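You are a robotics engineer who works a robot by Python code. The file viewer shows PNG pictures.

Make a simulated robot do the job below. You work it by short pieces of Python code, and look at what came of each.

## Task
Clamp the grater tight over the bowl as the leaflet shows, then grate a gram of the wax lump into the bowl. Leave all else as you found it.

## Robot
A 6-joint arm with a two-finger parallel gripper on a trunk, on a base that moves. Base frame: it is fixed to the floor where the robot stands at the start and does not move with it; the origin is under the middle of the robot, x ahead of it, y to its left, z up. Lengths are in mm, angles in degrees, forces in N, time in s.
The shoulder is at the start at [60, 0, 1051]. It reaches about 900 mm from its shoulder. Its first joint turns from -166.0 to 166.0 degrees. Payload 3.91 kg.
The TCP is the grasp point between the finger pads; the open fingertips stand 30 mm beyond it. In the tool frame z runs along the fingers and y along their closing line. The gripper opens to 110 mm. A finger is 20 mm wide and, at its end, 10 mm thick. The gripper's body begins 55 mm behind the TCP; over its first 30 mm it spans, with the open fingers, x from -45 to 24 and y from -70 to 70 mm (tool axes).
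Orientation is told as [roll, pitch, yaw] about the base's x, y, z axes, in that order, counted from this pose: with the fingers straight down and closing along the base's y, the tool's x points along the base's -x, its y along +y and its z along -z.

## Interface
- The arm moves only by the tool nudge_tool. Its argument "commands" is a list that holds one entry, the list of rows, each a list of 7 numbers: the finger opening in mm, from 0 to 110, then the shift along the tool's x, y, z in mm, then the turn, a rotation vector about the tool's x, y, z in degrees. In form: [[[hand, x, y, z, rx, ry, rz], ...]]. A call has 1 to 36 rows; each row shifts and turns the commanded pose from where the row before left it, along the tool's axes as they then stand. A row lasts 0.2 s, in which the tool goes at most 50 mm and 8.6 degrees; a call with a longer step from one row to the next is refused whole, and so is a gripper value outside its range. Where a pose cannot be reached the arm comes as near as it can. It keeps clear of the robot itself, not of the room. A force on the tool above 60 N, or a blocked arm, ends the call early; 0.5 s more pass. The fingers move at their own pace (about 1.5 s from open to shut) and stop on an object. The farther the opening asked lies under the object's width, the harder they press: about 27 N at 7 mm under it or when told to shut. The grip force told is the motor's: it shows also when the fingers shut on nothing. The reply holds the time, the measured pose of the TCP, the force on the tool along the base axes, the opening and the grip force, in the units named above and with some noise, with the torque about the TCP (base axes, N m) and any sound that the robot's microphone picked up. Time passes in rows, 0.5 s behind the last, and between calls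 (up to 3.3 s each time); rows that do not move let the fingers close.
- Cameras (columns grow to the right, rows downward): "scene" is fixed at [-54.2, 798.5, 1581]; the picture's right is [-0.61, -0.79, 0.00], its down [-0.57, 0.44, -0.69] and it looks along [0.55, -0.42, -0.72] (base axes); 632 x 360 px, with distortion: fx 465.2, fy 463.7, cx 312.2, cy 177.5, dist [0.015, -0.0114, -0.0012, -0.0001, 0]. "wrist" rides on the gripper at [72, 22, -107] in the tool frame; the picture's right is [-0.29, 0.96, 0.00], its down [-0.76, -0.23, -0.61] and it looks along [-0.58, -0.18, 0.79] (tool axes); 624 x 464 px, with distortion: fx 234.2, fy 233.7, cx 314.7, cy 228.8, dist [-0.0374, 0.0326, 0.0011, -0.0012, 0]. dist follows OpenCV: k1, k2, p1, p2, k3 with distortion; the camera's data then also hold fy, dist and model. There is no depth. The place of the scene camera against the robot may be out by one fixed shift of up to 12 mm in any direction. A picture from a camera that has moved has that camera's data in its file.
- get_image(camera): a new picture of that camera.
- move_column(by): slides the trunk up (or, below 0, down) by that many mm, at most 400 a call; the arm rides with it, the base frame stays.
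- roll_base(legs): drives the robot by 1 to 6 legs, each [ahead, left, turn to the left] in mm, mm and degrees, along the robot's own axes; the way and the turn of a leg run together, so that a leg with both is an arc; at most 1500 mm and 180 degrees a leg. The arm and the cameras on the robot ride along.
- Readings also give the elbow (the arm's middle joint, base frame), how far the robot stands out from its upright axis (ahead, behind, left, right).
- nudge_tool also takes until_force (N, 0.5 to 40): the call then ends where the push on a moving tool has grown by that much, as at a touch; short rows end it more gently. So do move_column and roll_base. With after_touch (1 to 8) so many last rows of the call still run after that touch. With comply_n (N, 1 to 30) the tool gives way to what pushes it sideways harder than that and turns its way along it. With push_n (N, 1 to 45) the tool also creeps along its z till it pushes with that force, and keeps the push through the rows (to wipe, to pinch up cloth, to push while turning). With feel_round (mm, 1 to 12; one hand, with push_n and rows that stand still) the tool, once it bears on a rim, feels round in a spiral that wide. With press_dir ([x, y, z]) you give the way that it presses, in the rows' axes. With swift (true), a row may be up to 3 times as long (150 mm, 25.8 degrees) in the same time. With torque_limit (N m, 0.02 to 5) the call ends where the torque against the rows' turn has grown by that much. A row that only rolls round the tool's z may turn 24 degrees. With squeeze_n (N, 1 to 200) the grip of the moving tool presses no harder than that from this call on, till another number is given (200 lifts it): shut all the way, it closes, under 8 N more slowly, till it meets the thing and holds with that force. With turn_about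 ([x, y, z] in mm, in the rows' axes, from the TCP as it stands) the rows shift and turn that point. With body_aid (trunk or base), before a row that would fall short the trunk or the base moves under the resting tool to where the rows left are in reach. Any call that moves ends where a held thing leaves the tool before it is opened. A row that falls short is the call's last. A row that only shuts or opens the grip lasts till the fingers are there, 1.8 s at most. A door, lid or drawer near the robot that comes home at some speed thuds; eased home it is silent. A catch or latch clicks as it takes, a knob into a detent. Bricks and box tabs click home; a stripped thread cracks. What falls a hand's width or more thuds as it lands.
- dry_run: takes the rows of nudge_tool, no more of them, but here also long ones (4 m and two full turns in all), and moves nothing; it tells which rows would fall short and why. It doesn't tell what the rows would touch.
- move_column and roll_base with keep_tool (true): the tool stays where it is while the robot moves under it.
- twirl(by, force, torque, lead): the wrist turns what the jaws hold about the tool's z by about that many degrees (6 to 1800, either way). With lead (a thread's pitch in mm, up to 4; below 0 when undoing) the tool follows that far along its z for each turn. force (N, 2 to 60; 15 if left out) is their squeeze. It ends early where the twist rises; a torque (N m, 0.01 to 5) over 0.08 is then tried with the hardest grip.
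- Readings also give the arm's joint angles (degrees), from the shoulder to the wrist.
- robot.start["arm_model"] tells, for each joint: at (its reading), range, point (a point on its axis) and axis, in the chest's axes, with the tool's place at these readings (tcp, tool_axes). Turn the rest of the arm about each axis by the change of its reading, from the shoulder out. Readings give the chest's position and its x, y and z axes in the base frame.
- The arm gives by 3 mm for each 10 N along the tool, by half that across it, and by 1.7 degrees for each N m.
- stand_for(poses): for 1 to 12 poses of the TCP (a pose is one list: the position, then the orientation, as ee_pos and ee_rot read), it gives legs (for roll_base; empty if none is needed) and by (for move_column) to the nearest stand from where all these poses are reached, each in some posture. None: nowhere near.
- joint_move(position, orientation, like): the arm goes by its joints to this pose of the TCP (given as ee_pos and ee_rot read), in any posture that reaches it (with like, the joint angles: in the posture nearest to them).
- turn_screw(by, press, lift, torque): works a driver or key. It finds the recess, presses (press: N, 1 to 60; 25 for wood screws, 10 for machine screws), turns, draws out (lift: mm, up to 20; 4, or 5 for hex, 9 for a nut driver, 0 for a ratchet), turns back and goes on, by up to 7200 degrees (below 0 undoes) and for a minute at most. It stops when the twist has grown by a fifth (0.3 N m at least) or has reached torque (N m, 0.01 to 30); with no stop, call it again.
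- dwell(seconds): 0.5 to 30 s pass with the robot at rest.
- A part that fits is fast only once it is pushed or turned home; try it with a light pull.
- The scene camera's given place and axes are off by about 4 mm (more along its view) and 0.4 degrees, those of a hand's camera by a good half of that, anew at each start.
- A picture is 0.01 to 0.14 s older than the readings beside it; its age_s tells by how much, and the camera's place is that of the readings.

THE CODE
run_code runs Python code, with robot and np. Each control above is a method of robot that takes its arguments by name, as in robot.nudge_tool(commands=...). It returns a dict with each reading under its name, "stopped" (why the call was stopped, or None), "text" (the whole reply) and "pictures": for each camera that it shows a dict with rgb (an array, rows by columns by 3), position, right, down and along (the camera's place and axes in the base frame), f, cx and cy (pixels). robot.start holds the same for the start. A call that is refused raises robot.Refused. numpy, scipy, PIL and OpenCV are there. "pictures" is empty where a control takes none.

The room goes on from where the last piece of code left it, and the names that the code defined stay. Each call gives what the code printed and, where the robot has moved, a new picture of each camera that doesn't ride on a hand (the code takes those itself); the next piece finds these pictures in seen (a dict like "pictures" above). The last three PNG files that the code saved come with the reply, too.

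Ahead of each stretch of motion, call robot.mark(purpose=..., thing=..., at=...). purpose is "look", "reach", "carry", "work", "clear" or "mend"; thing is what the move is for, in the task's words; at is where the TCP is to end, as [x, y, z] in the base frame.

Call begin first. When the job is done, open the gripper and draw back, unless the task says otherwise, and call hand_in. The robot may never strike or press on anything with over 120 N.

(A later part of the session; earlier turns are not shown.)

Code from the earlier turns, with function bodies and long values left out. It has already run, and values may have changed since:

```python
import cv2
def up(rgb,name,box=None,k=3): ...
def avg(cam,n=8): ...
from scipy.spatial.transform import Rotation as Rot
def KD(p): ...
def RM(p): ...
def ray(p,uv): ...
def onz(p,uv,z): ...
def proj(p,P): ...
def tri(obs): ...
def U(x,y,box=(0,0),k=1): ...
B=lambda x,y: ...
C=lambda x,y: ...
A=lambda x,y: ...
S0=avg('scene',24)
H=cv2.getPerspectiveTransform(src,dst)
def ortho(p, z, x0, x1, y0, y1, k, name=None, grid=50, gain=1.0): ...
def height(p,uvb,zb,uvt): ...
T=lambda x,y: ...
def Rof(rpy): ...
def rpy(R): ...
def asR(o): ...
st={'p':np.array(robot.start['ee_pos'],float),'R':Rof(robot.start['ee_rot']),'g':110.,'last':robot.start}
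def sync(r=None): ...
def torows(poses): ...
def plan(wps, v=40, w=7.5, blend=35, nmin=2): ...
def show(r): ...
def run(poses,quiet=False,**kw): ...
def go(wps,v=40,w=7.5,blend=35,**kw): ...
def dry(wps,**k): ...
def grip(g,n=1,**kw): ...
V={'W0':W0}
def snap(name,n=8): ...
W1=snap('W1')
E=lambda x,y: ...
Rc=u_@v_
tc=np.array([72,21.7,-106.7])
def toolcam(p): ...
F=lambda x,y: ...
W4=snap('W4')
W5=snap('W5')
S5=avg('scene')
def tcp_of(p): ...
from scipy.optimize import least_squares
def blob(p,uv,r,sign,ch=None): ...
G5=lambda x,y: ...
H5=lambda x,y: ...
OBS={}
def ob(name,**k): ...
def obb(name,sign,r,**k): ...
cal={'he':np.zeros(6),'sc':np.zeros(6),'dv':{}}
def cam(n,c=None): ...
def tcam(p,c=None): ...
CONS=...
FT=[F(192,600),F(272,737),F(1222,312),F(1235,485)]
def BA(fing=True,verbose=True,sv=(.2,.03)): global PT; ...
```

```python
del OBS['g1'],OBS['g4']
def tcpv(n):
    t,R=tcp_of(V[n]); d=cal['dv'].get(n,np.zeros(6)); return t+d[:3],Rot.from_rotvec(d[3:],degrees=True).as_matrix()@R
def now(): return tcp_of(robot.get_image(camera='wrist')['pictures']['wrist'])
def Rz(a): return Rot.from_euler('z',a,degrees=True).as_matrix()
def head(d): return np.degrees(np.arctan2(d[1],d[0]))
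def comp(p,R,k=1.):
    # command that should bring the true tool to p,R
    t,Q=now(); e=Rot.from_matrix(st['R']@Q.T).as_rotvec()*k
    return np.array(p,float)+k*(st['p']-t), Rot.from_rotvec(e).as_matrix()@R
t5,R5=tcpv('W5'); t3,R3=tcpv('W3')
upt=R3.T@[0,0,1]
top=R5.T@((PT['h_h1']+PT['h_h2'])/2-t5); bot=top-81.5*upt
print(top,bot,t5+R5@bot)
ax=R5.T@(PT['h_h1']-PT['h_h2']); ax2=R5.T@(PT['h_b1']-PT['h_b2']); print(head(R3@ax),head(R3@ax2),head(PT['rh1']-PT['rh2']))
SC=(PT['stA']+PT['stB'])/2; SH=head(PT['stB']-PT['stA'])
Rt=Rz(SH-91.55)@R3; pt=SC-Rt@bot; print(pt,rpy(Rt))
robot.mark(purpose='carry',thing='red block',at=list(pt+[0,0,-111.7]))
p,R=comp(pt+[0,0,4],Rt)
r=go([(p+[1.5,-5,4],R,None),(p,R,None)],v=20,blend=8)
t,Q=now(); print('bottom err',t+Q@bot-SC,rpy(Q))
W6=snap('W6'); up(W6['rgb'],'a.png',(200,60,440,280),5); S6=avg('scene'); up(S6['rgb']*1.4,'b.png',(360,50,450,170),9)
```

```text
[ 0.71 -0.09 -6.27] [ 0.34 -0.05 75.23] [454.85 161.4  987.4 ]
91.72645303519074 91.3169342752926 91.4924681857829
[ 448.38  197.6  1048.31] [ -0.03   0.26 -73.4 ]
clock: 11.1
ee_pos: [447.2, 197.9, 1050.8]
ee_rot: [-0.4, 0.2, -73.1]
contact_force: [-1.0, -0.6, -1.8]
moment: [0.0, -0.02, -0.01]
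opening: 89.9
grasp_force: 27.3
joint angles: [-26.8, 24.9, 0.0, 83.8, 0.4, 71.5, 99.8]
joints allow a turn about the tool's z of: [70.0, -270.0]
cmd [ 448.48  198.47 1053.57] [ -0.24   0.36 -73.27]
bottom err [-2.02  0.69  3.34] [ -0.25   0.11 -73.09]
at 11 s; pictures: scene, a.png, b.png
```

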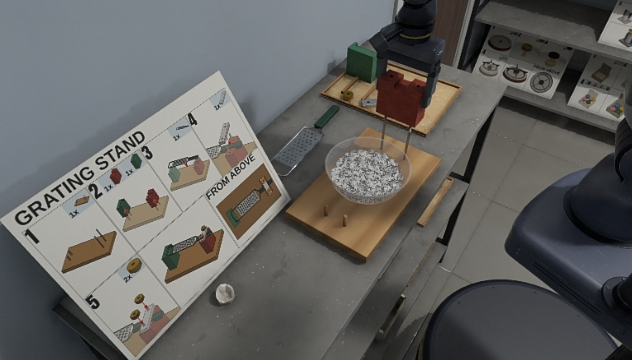

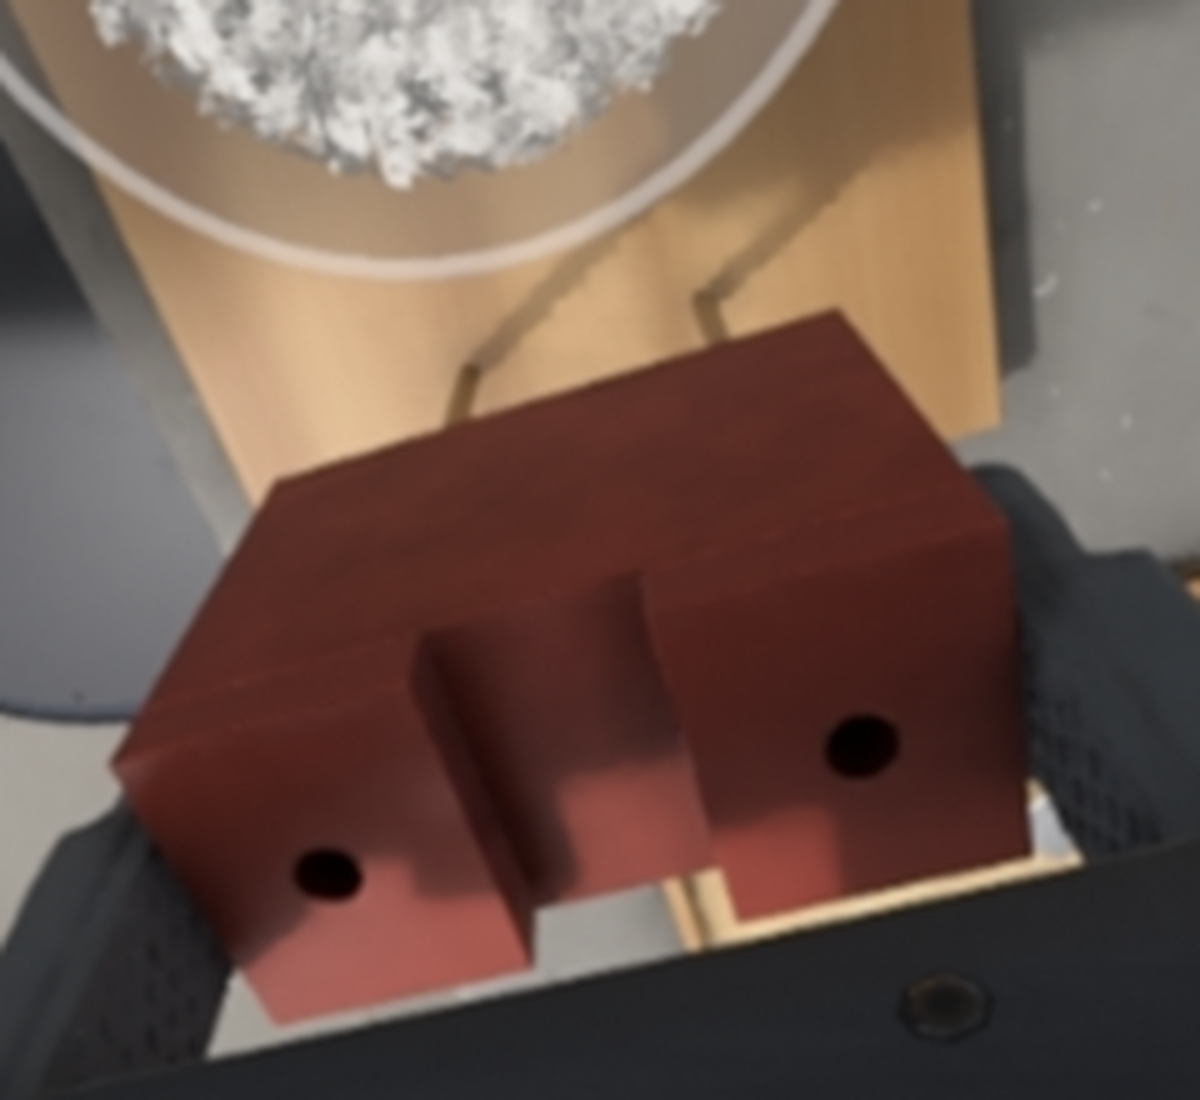

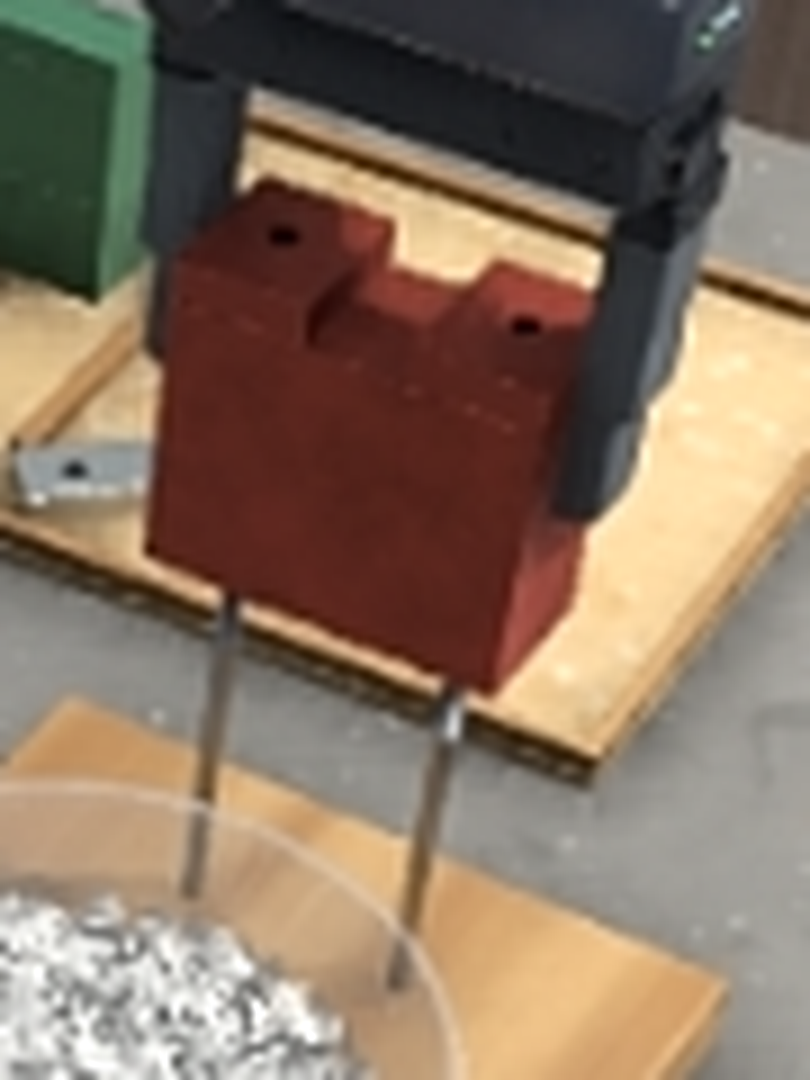

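```python
t,Q=now(); print('bottom err',t+Q@bot-SC,rpy(Q))
p,R=comp(pt+[0,0,1.5],Rt)
r=go([(p,R,None)],quiet=True)
t,Q=now(); e=t+Q@bot-SC; print('bottom err',e,rpy(Q),r['joint angles'])
if np.linalg.norm(e[:2])<0.9:
    r=go([(st['p']-[e[0]*.6,e[1]*.6,1],None,None),(st['p']-[e[0]*.6,e[1]*.6,14],None,None)],v=3,blend=1,until_force=5)
    t,Q=now(); print('bottom err',t+Q@bot-SC,rpy(Q))
```

```text
bottom err [-2.02  0.69  3.34] [ -0.25   0.11 -73.09]
bottom err [ 1.19 -0.56  1.91] [  0.12   0.51 -73.6 ] [-26.4, 24.9, 0.0, 84.1, 0.6, 70.9, 99.9]
at 12 s; pictures: scene
```

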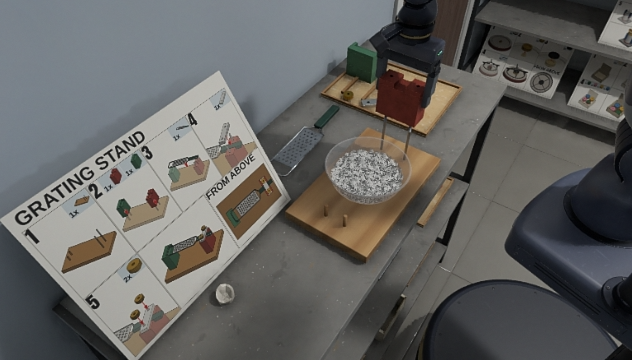

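```python
print(st['p'],rpy(st['R']),now()[0])
Rm=Rot.from_matrix(np.array([st['R'],Rt])).mean().as_matrix()
p0=st['p']-[0.35,-0.15,1]
r=go([(p0,Rm,None),(p0-[0,0,13],None,None)],v=3,blend=1,until_force=5)
t,Q=now(); print('bottom err',t+Q@bot-SC,rpy(Q))
```

```text
[ 450.28  197.51 1051.73] [ -0.02   0.51 -73.58] [ 449.46  196.68 1050.22]
clock: 13.9
ee_pos: [448.4, 196.5, 1037.0]
ee_rot: [-0.1, 0.1, -73.6]
contact_force: [-0.6, -1.1, -2.3]
moment: [0.0, 0.1, 0.03]
opening: 89.9
grasp_force: 26.8
joint angles: [-26.8, 25.9, 0.0, 85.2, 0.1, 68.9, 100.3]
joints allow a turn about the tool's z of: [70.0, -270.0]
cmd [ 449.93  197.66 1037.73] [ -0.03   0.39 -73.49]
bottom err [  1.99   0.   -10.91] [  0.15   0.03 -73.63]
at 14 s; pictures: scene
```

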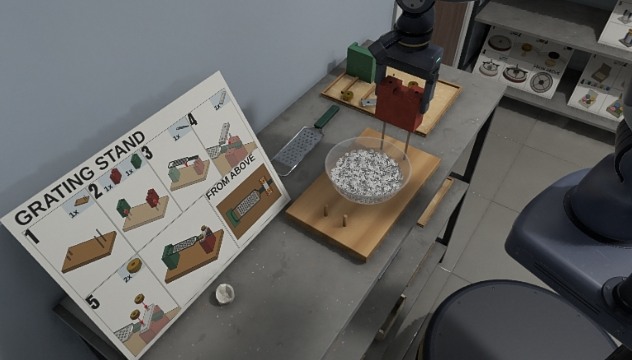

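```python
p0=np.array([449.0,197.7,1030])
r=go([(p0,Rt,None),((448.7,197.7,933),None,None)],v=5,blend=3,until_force=7)
t,Q=now(); print('bottom',t+Q@bot,rpy(Q))
W7=snap('W7'); up(W7['rgb'],'a.png',None,2.5)
```

```text
clock: 19.1
ee_pos: [449.2, 197.0, 937.7]
ee_rot: [-0.1, 0.2, -73.6]
contact_force: [-0.5, -0.2, -1.2]
moment: [0.01, 0.01, 0.03]
opening: 89.8
grasp_force: 26.6
joint angles: [-26.8, 34.5, 0.0, 91.7, 0.2, 53.7, 100.2]
elbow: [223.4, 80.8, 1368.9]
joints allow a turn about the tool's z of: [70.0, -270.0]
trunk travel left (down, up): [-491.0, 99.0]
robot x, y, heading: [-0.4, 4.2, -0.0]
stands out: [509.0, 296.0, 299.0, 296.0]
chest position: [0.7, 0.7, 1052.4]
chest axes: [[1.0, 0.0, -0.0007], [0.0, 1.0, -0.0009], [0.0007, 0.0009, 1.0]]
stopped in row 23: the force on the tool changed by as much as was asked; the commanded pose now lies on the row's line, as far along as the tool got
cmd [448.7 197.7 933. ] [ -0.03   0.26 -73.4 ]
bottom [449.22 197.93 863.5 ] [  0.17   0.08 -73.6 ]
at 19 s; pictures: scene, a.png
```

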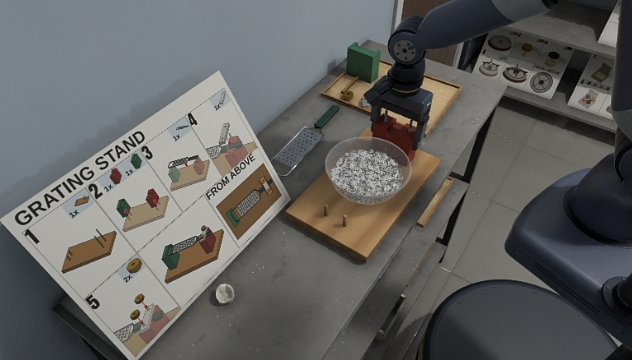

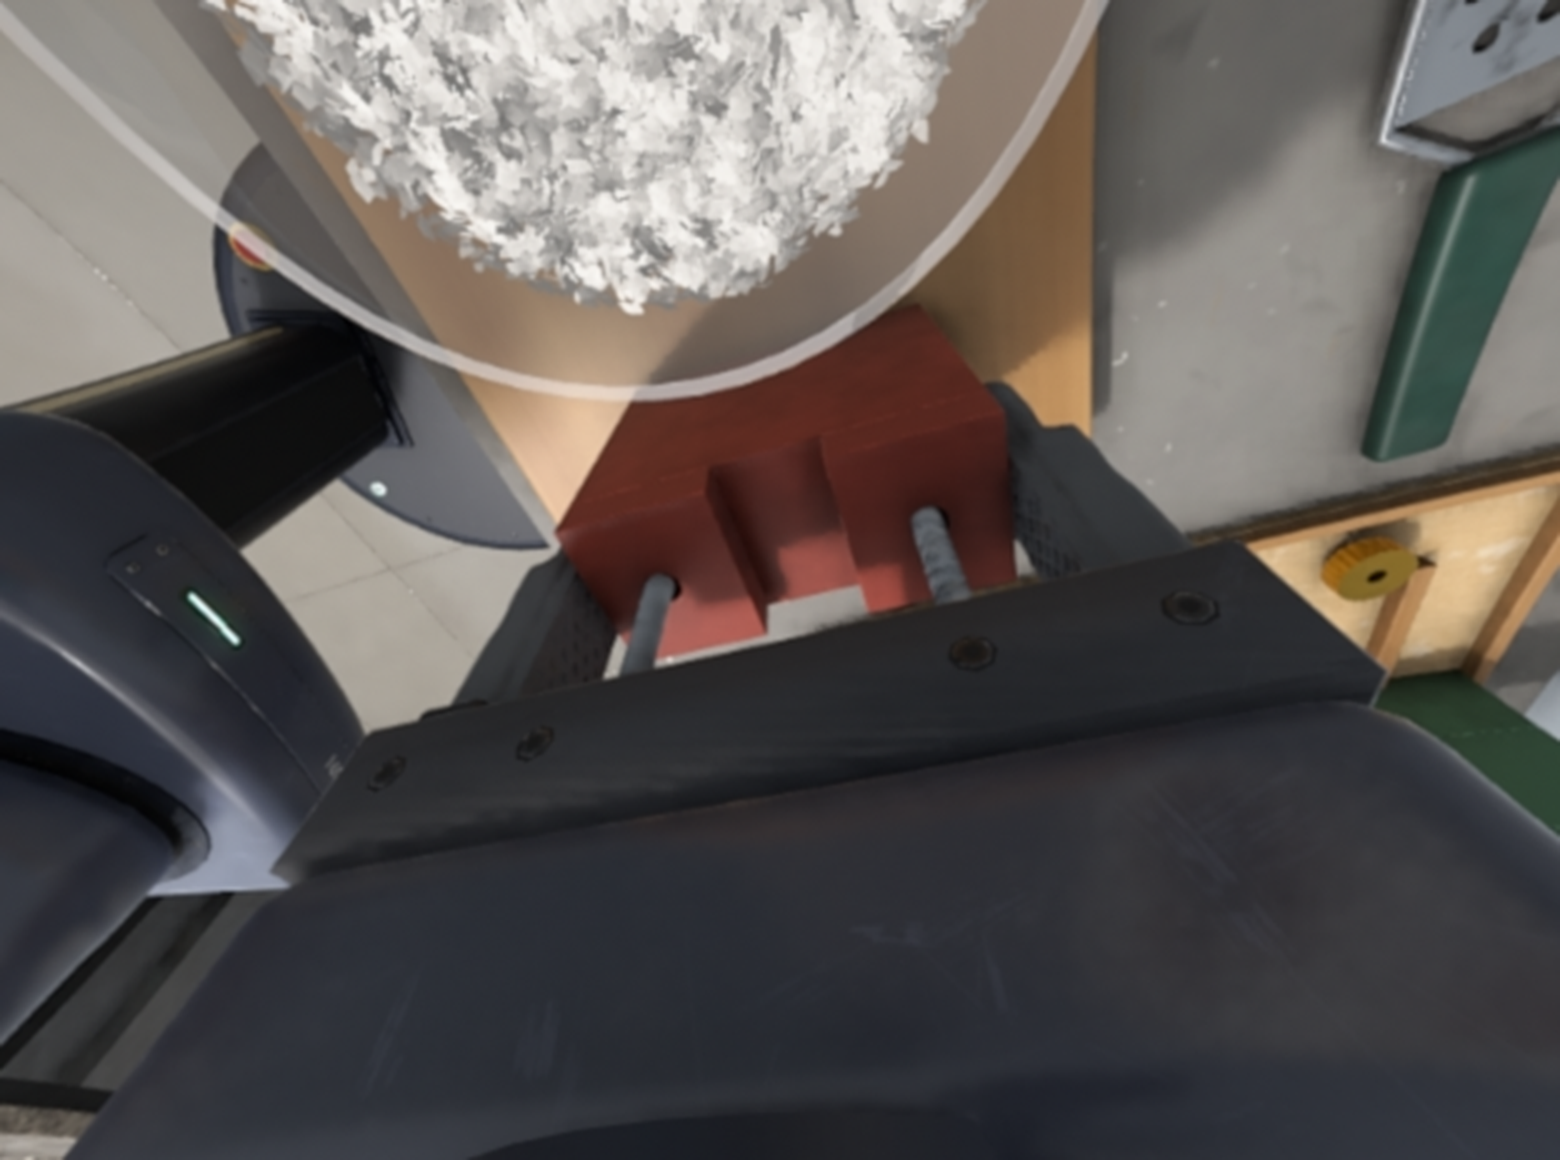

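```python
def sync(r=None):
    t,Q=now(); st['p']=t
    if Rot.from_matrix(Q@st['R'].T).magnitude()>np.radians(.8): st['R']=Q
st['R']=Rt; st['p']=np.array([448.7,197.7,now()[0][2]])
robot.mark(purpose='work',thing='red block',at=[448.7,197.7,936])
p=st['p']
r=run([(p-[0,0,3],Rt,76),(p-[0,0,5.5],Rt,76)])
t,Q=now(); print('bottom',t+Q@bot,rpy(Q))
cS=cam('S')
print('green',height(cS,T(557,488),845,T(582,220)))
for z in (926,): 
    g=np.array([onz(cS,T(*c),z) for c in [(328,130),(582,220),(660,158),(408,65)]]); print(g,g.mean(0),head(g[0]-g[1]),head(g[3]-g[2]))
print([onz(cS,T(*c),845) for c in [(306,385),(557,488),(628,422)]])
print(onz(cam('W5'),E(1410,555),926),onz(cam('W5'),E(1387,607),926),onz(cam('W5'),E(1298,482),845),onz(cam('W7'),E(1460,671),845))
for n,a,b in [('dowel1',(329,978),(327,928)),('dowel2',(424,1028),(427,979))]: print(n,height(cS,B(*a),861.4,B(*b)))
```

```text
clock: 19.6
ee_pos: [449.2, 197.1, 937.6]
ee_rot: [-0.1, 0.1, -73.6]
contact_force: [1.0, -1.7, 11.7]
moment: [-0.01, 0.03, 0.03]
opening: 89.8
grasp_force: 27.6
joint angles: [-26.8, 34.7, 0.0, 91.7, 0.2, 53.7, 100.3]
joints allow a turn about the tool's z of: [70.0, -270.0]
cmd [448.7  197.7  933.23] [ -0.03   0.26 -73.4 ]
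bottom [449.14 197.94 863.43] [  0.17   0.06 -73.6 ]
green (array([695.  ,  36.31, 845.  ]), array([695.52,  36.81, 927.35]))
[[770.48  58.32 926.  ]
 [697.05  35.24 926.  ]
 [706.42  -1.02 926.  ]
 [782.2   20.06 926.  ]] [739.04  28.15 926.  ] 17.44455771714397 15.54697337479279
[array([773.93,  57.97, 845.  ]), array([695.  ,  36.31, 845.  ]), array([705.94,   0.02, 845.  ])]
[771.18  57.12 926.  ] [781.87  21.9  926.  ] [773.92  55.47 845.  ] [774.84  55.44 845.  ]
dowel1 (array([402.1 , 426.26, 861.4 ]), array([402.92, 427.23, 892.13]))
dowel2 (array([359.99, 412.7 , 861.4 ]), array([360.16, 412.88, 891.71]))
at 20 s; pictures: scene
```

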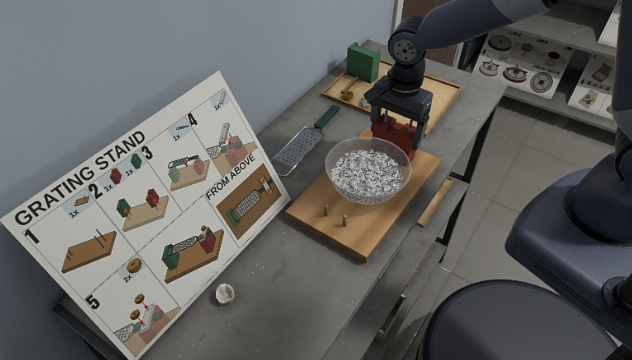

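```python
u=np.array([np.cos(np.radians(SH)),np.sin(np.radians(SH)),0]); vv=np.array([-u[1],u[0],0]); Z=np.array([0,0,1.])
for n,c in [('W5',E(1556,25)),('W5',E(1420,345)),('W4',E(1556,112)),('W4',E(1228,537)),('S',B(540,97)),('S',B(2,557))]:
    P=onz(cam(n),c,838.3); print(n,P,P@u)
print('green u',np.array([739.3,28.5,0])@u)
print('rail end',onz(tcam(W7),E(1242,540),-55),onz(tcam(W7),E(370,733),-55))
S7=avg('scene'); up(S7['rgb']*1.6,'a.png',(340,0,480,210),6)
dry([((448.7,197.7,1020),-74,100),((739.3,28.5,980),-74.5,100),((739.3,28.5,925),-74.5,100)])
```

```text
W5 [758.8  251.89 838.3 ] 799.1324040066892
W5 [798.87 135.   838.3 ] 804.1629047657476
W4 [745.44 296.08 838.3 ] 798.9463167424748
W4 [813.01  94.53 838.3 ] 806.1635474659167
S [ 878.75 -121.61  838.3 ] 807.4609846229301
S [719.67 375.38 838.3 ] 796.8817439806485
green u 716.6675003827675
rail end [ 22.77  55.79 -55.  ] [ 22.17 -54.66 -55.  ]
every row is in reach
at 20 s; pictures: scene, a.png
```

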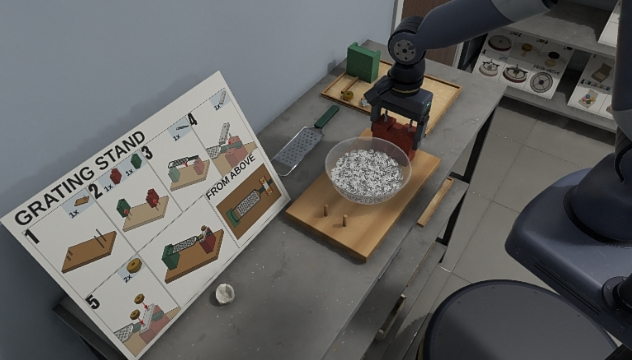

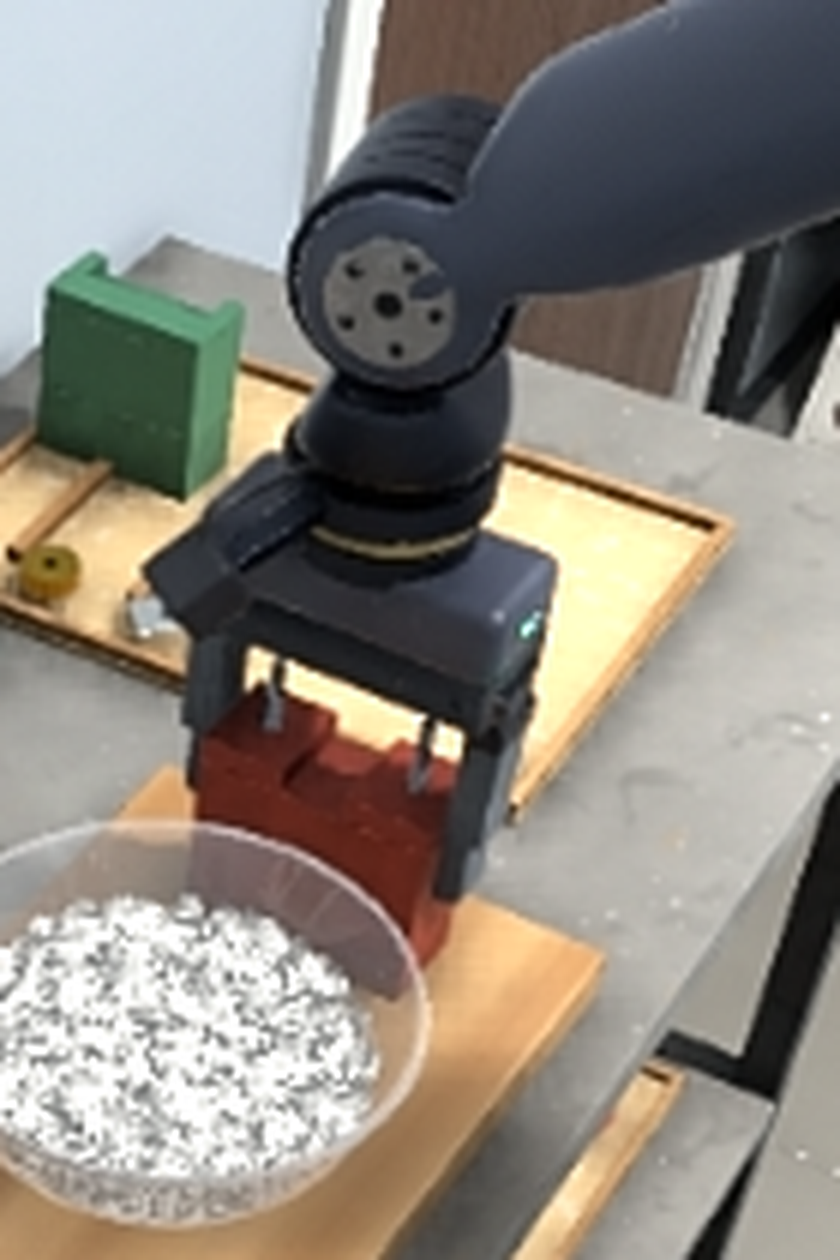

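```python
robot.mark(purpose='clear',thing='red block',at=[448.7,197.7,939])
r=run([(np.array([448.7,197.7,938.5]),Rt,100),(np.array([448.7,197.7,938.5]),Rt,100)],quiet=True); print(r['opening'],r['contact_force'])
robot.mark(purpose='reach',thing='green block',at=[739,28.5,925])
r=go([((448.7,197.7,1025),None,100),((640,85,1010),-74.5,100),((735,30,972),-74.5,100)],blend=30)
W8=snap('W8'); up(W8['rgb'],'a.png',None,2.5); print(now()[0])
S8=avg('scene'); V['S8']=S8; up(S8['rgb']*1.5,'b.png',(320,0,460,180),7)
```

```text
99.8 [0.8, -0.6, 0.6]
clock: 23.2
ee_pos: [733.6, 29.1, 971.8]
ee_rot: [-0.3, 0.0, -74.5]
contact_force: [0.7, 0.1, -1.0]
moment: [0.01, -0.01, 0.0]
opening: 99.8
grasp_force: 0.0
joint angles: [-2.5, 72.3, 0.0, 14.5, 0.0, 93.4, 77.0]
joints allow a turn about the tool's z of: [90.0, -250.0]
cmd [735.  30. 972.] [  0.    0.  -74.5]
[734.41  29.85 970.85]
at 23 s; pictures: scene, a.png, b.png
```

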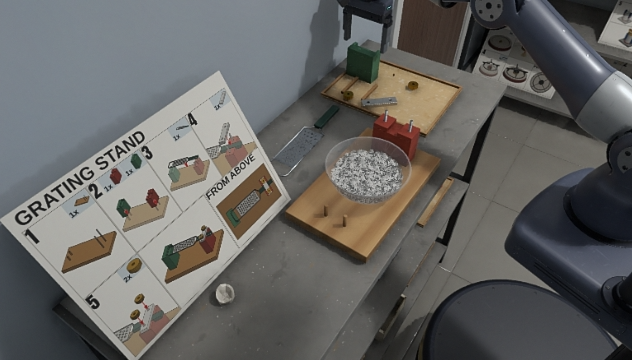

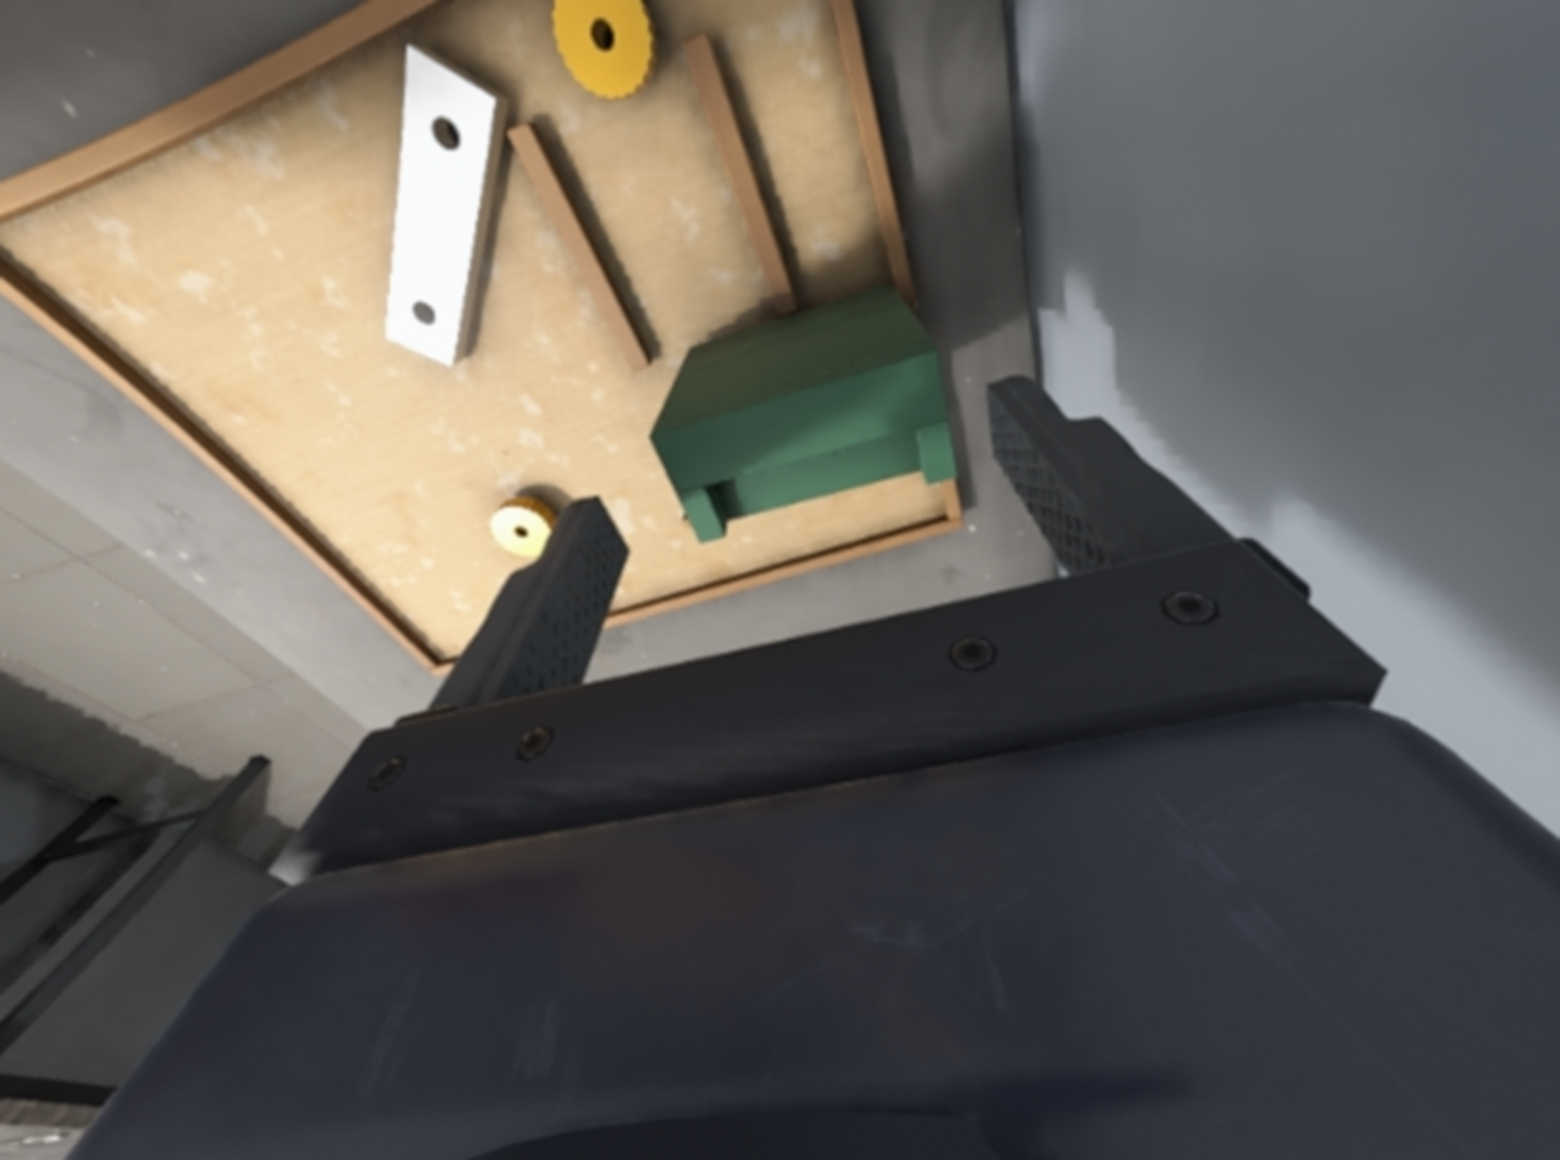

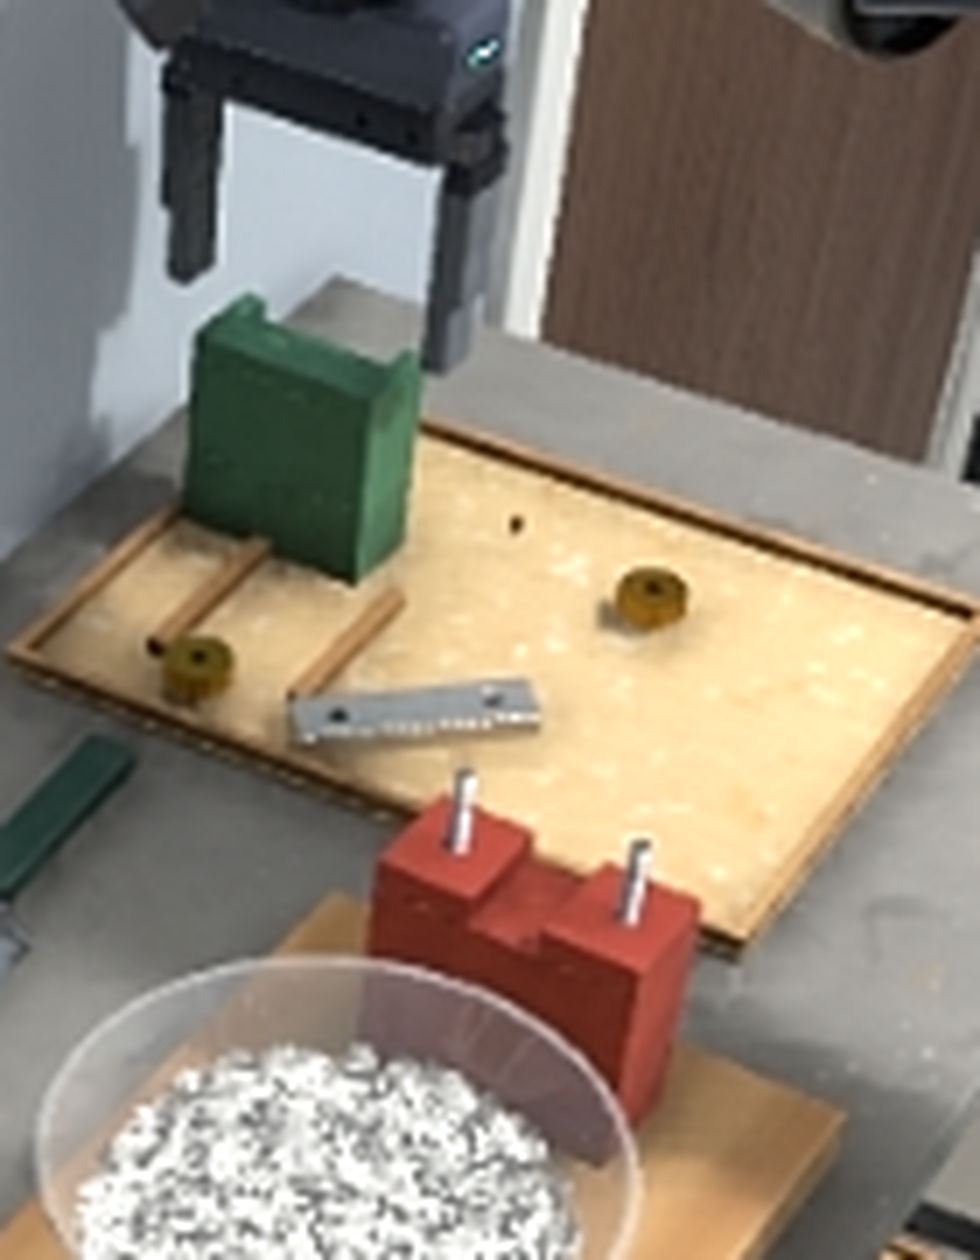

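```python
up(W8['rgb']*1.8,'a.png',(250,105,400,225),9)
im=cv2.warpPerspective(S0['rgb'].astype(np.float32),H,(1680,1080),flags=cv2.INTER_CUBIC)
up(im*1.9,'b.png',(430,560,1640,1020),1.3)
```

```text
at 23 s; pictures: a.png, b.png
```

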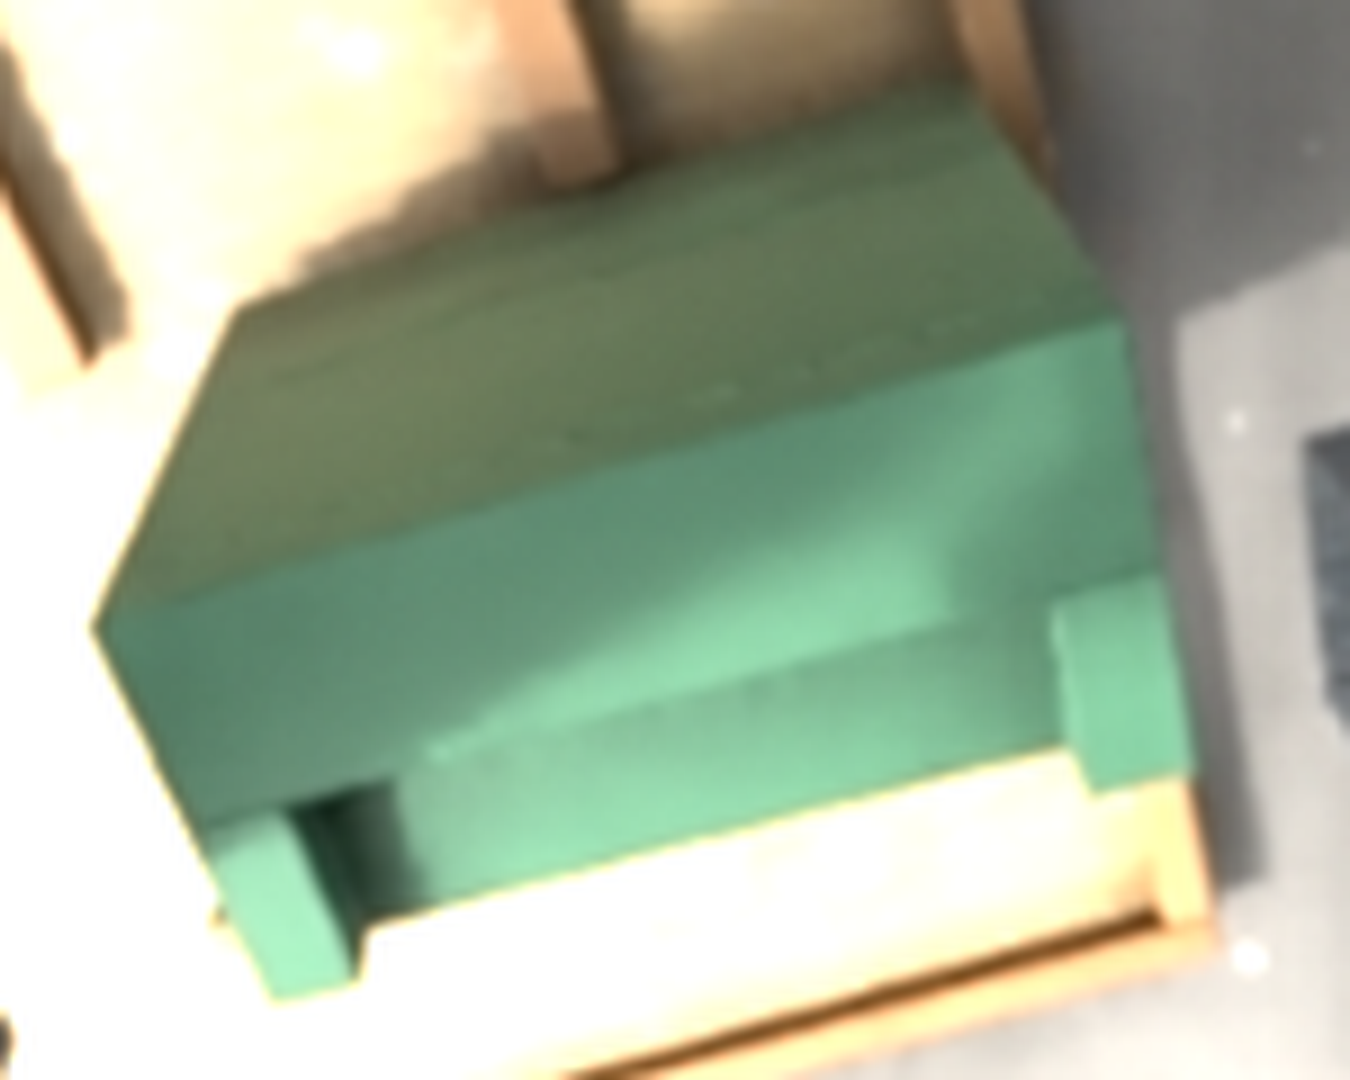

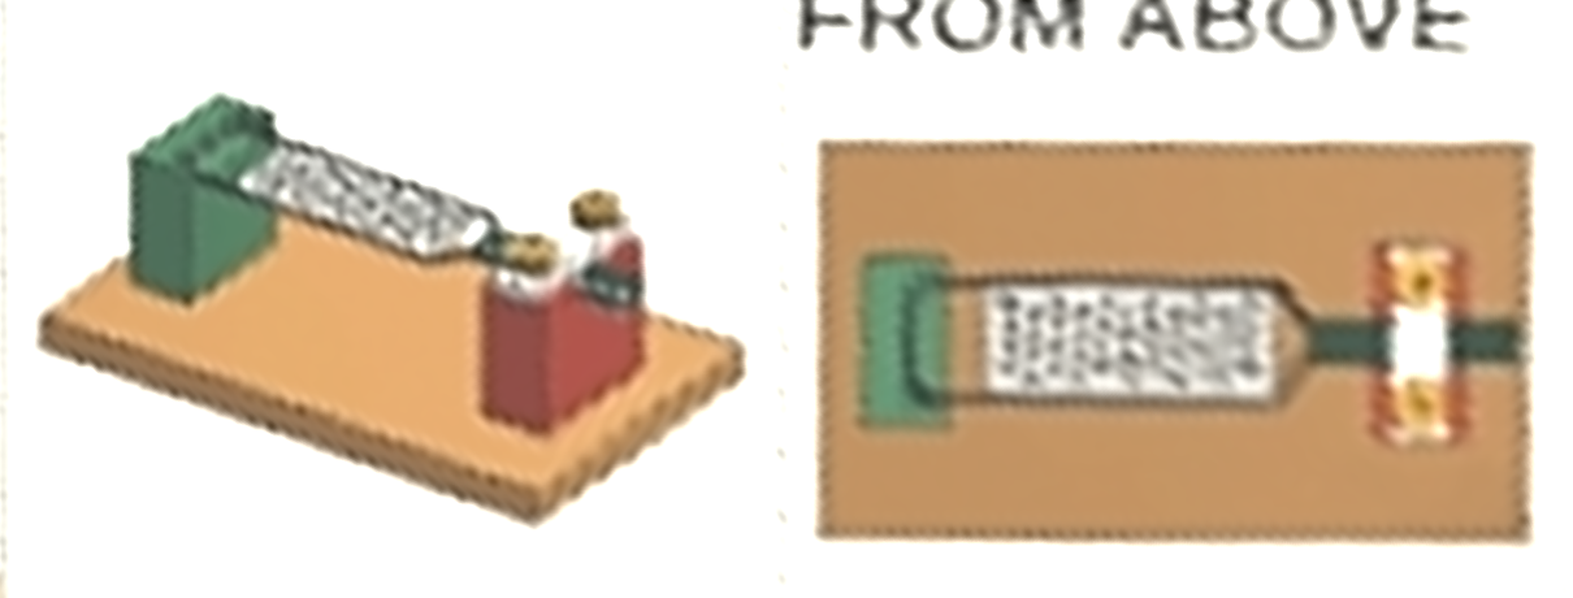

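```python
G8=lambda x,y:U(x,y,(250,105),9); H8=lambda x,y:U(x,y,(320,0),7)
ob('g1',W5=E(1410,555),S=T(328,130),W8=G8(1128,316)); ob('g2',S=T(582,220),W8=G8(87,627))
ob('g3',S=T(660,158),W8=G8(274,1005)); ob('g4',W5=E(1387,607),S=T(408,65),W8=G8(1197,773))
ob('gb2',S=T(557,488),W8=G8(237,308)); ob('gb1',W5=E(1298,482),W7=E(1460,671),W8=G8(962,72))
obb('bar1',-1,8,W8=E(446,132)); obb('bar2',-1,6.5,W8=E(424,312)); obb('nut1',-1,8,W8=E(602,34)); obb('nut1',-1,4.5,W7=E(1376,576))
obb('nut2',-1,4,W8=E(521,531),W1=E(741,559)); obb('nut2',-1,2,S8=H8(654,585))
ob('tray4',W8=G8(1225,948)); ob('tray1',W8=E(435,676))
obb('sp5',1,4,W7=E(1168,447)); obb('sp7',1,4.5,W7=E(1121,358)); obb('sp8',1,3,W7=E(1162,305)); obb('sp5',1,5,W8=E(69,107))
BA(verbose=False)
for n in ['g1','g2','g3','g4','gb1','gb2','bar1','bar2','nut1','nut2','stA','stB','sp1','board_fr']: print(n,PT[n])
c8=cam('W8')
g=np.array([onz(c8,G8(1128,316),PT['g1'][2]),onz(c8,G8(87,627),PT['g1'][2]),onz(c8,G8(274,1005),PT['g4'][2]),onz(c8,G8(1197,773),PT['g4'][2])]); print(g,g.mean(0),head(g[0]-g[1]),head(g[3]-g[2]))
print(onz(c8,G8(358,982),PT['g4'][2]),onz(c8,G8(1092,797),PT['g4'][2]))
```

```text
he [-3.16 -1.28  0.64 -0.    0.1   0.07] [0.43 0.32 1.09 0.06 0.07 0.06] sc [10.47  0.23 -0.2   0.23 -0.13  0.06] cost 900.9832847626042 161
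S 0.25 None []
S5 0.12 None []
S8 0.25 None []
W0 0.33 [-0.26  0.19 -0.11 -0.01  0.01  0.07] [('tray1', array([0.2, 0.9]))]
W1 0.26 [ 0.08 -0.05 -0.39 -0.02  0.01 -0.01] [('board_fr', array([-1.2, -0. ]))]
W2 0.19 [-0.   -0.11  0.27  0.03  0.   -0.02] []
W4 0.27 [ 0.22 -0.01  0.13  0.01 -0.03  0.01] []
W5 0.22 [-0.07 -0.   -0.12 -0.    0.01  0.01] []
W7 18.51 [-0.34 -0.21 -0.03 -0.01  0.01  0.  ] [('sp5', array([-53.2,  24.4]))]
W8 16.65 [ 0.12  0.04  0.18  0.23  0.13 -0.03] [('sp5', array([  2.6, -81.5])), ('gb1', array([-0. ,  0.8]))]
[array([  9.36, -56.39,  30.  ]), array([-10.36, -56.55,  30.  ]), array([ 9.31, 56.21, 30.  ]), array([-9.96, 56.14, 30.  ])]
g1 [772.11  56.51 925.25]
g2 [695.46  35.77 927.67]
g3 [705.54   0.06 926.87]
g4 [781.97  20.82 926.33]
gb1 [771.    57.22 847.17]
gb2 [695.3   35.45 844.82]
bar1 [630.35 103.87 854.61]
bar2 [602.08  52.95 854.36]
nut1 [684.08 124.35 858.97]
nut2 [611.45 -39.31 858.79]
stA [420.33 189.94 973.46]
stB [476.16 206.47 973.47]
sp1 [424.78 -77.4  838.97]
board_fr [552.12 177.92 861.78]
[[772.17  56.57 925.25]
 [694.79  34.55 925.25]
 [705.51  -0.29 926.33]
 [782.    20.81 926.33]] [738.62  27.91 925.79] 15.881112071231632 15.42444652476724
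[713.01   1.95 926.33] [773.83  18.77 926.33]
at 23 s; pictures: none, as the robot has not moved
```

```python
del OBS['sp5']['W7'],OBS['sp5']['W8']
BA(verbose=False)
robot.mark(purpose='reach',thing='green block',at=[738.8,28,922])
r=go([((738.8,28,955),-74.4,100),((738.8,28,922),-74.4,100)],v=20,blend=10)
print(now()[0])
r=grip(66)
W9=snap('W9'); up(W9['rgb']*1.5,'a.png',(200,90,440,280),6); print(now()[0],rpy(now()[1]))
```

```text
he [-3.24 -1.53  1.46 -0.1   0.07  0.05] [0.39 0.3  0.98 0.06 0.07 0.05] sc [11.89 -0.7  -0.86  0.26 -0.13  0.02] cost 67.85392208816107 157
S 0.26 None [('tablec', array([-0.3,  0.9]))]
S5 0.11 None []
S8 0.17 None []
W0 0.34 [-0.21  0.18 -0.04 -0.    0.01  0.06] [('tray1', array([0.1, 1. ])), ('rt3', array([ 0.3, -0.9]))]
W1 0.21 [ 0.11 -0.12 -0.28 -0.02  0.   -0.02] [('board_fr', array([-1.1, -0.1]))]
W2 0.18 [ 0.05 -0.05  0.5   0.03  0.   -0.02] []
W4 0.25 [ 0.14  0.03  0.17  0.01 -0.03  0.01] []
W5 0.19 [-0.09  0.02 -0.1  -0.    0.02  0.01] []
W7 0.2 [-0.19 -0.09 -0.09 -0.    0.01 -0.  ] []
W8 0.14 [ 0.14  0.04  0.03  0.   -0.01 -0.01] []
[array([  9.6 , -55.89,  30.  ]), array([ -9.99, -56.05,  30.  ]), array([ 9.52, 56.  , 30.  ]), array([-9.66, 55.94, 30.  ])]
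clock: 25.2
ee_pos: [739.2, 26.9, 923.9]
ee_rot: [-0.3, 0.0, -74.6]
contact_force: [0.9, 0.1, -0.5]
moment: [0.03, -0.01, -0.01]
opening: 99.8
grasp_force: 0.0
joint angles: [-2.2, 75.2, 0.0, 17.1, 0.0, 87.9, 76.8]
joints allow a turn about the tool's z of: [90.0, -250.0]
cmd [738.8  28.  922. ] [  0.    0.  -74.4]
[739.12  27.88 922.14]
clock: 25.9
ee_pos: [739.1, 27.5, 923.6]
ee_rot: [0.0, -0.4, -74.5]
contact_force: [0.6, 0.1, 0.0]
mean force: [0.06, 0.13, 0.29]
moment: [-0.04, 0.07, -0.01]
opening: 80.0
grasp_force: 27.1
joint angles: [-2.4, 74.6, 0.0, 18.2, -0.4, 87.0, 77.0]
joints allow a turn about the tool's z of: [90.0, -250.0]
cmd [738.8  28.  922. ] [  0.    0.  -74.4]
[738.21  26.97 923.13] [  0.01  -0.42 -74.62]
at 26 s; pictures: scene, a.png
```

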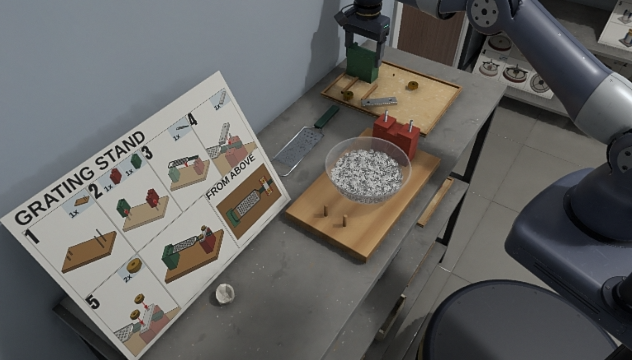

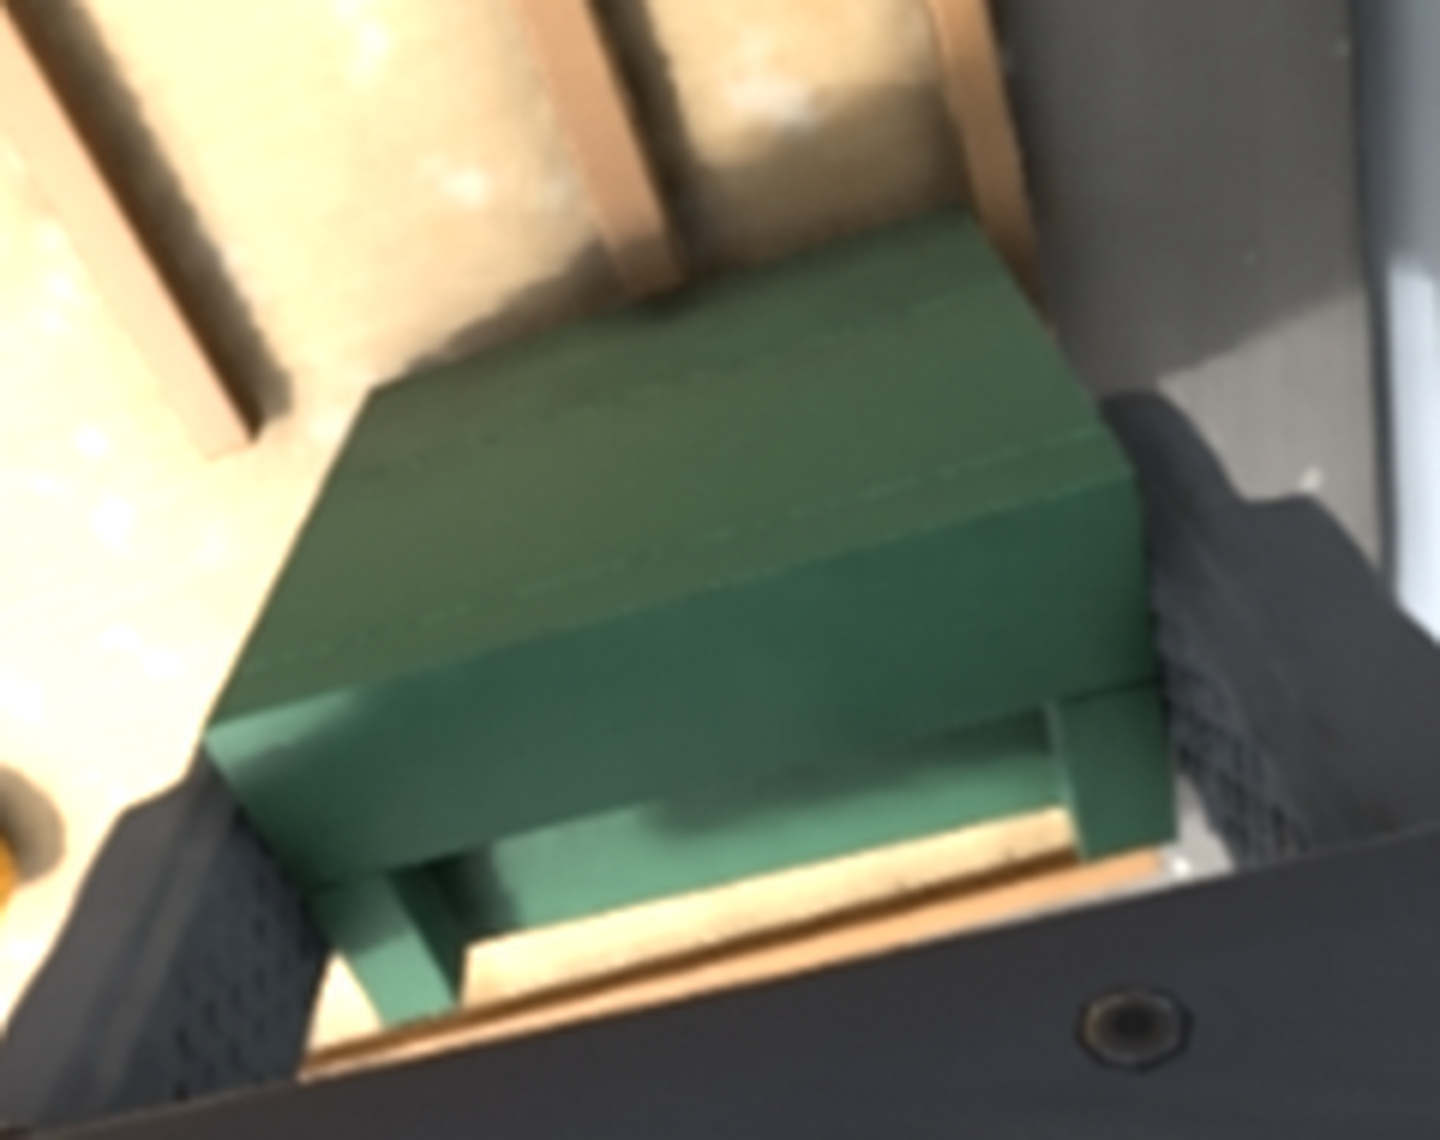

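```python
robot.mark(purpose='carry',thing='green block',at=[393,379,1030])
r=go([((735,27,965),None,None),((650,150,1030),None,None),((555,295,1045),-73.5,None)],blend=30)
W10=snap('W10'); up(W10['rgb'],'a.png',None,2.5); V['S10']=avg('scene')
r=go([((393,379,1030),-73.5,None)])
W11=snap('W11'); up(W11['rgb'],'b.png',None,2.5); V['S11']=avg('scene'); up(V['S11']['rgb']*1.5,'c.png',(285,80,405,240),8)
```

```text
clock: 28.8
ee_pos: [553.8, 295.4, 1045.2]
ee_rot: [0.1, -0.1, -73.6]
contact_force: [-0.7, -0.8, -0.8]
moment: [-0.02, -0.03, -0.01]
opening: 80.0
grasp_force: 26.9
joint angles: [-30.8, 46.7, 0.0, 50.3, -0.1, 82.9, 104.4]
joints allow a turn about the tool's z of: [60.0, -270.0]
cmd [ 555.  295. 1045.] [  0.    0.  -73.5]
clock: 31.4
ee_pos: [391.9, 378.8, 1030.1]
ee_rot: [0.1, -0.1, -73.6]
contact_force: [0.4, -0.5, -1.7]
moment: [0.01, 0.03, 0.0]
opening: 80.0
grasp_force: 27.0
joint angles: [-48.6, 36.0, 0.0, 71.2, -0.1, 72.7, 122.3]
joints allow a turn about the tool's z of: [50.0, -290.0]
cmd [ 393.  379. 1030.] [  0.    0.  -73.5]
at 31 s; pictures: scene, a.png, b.png, c.png
```

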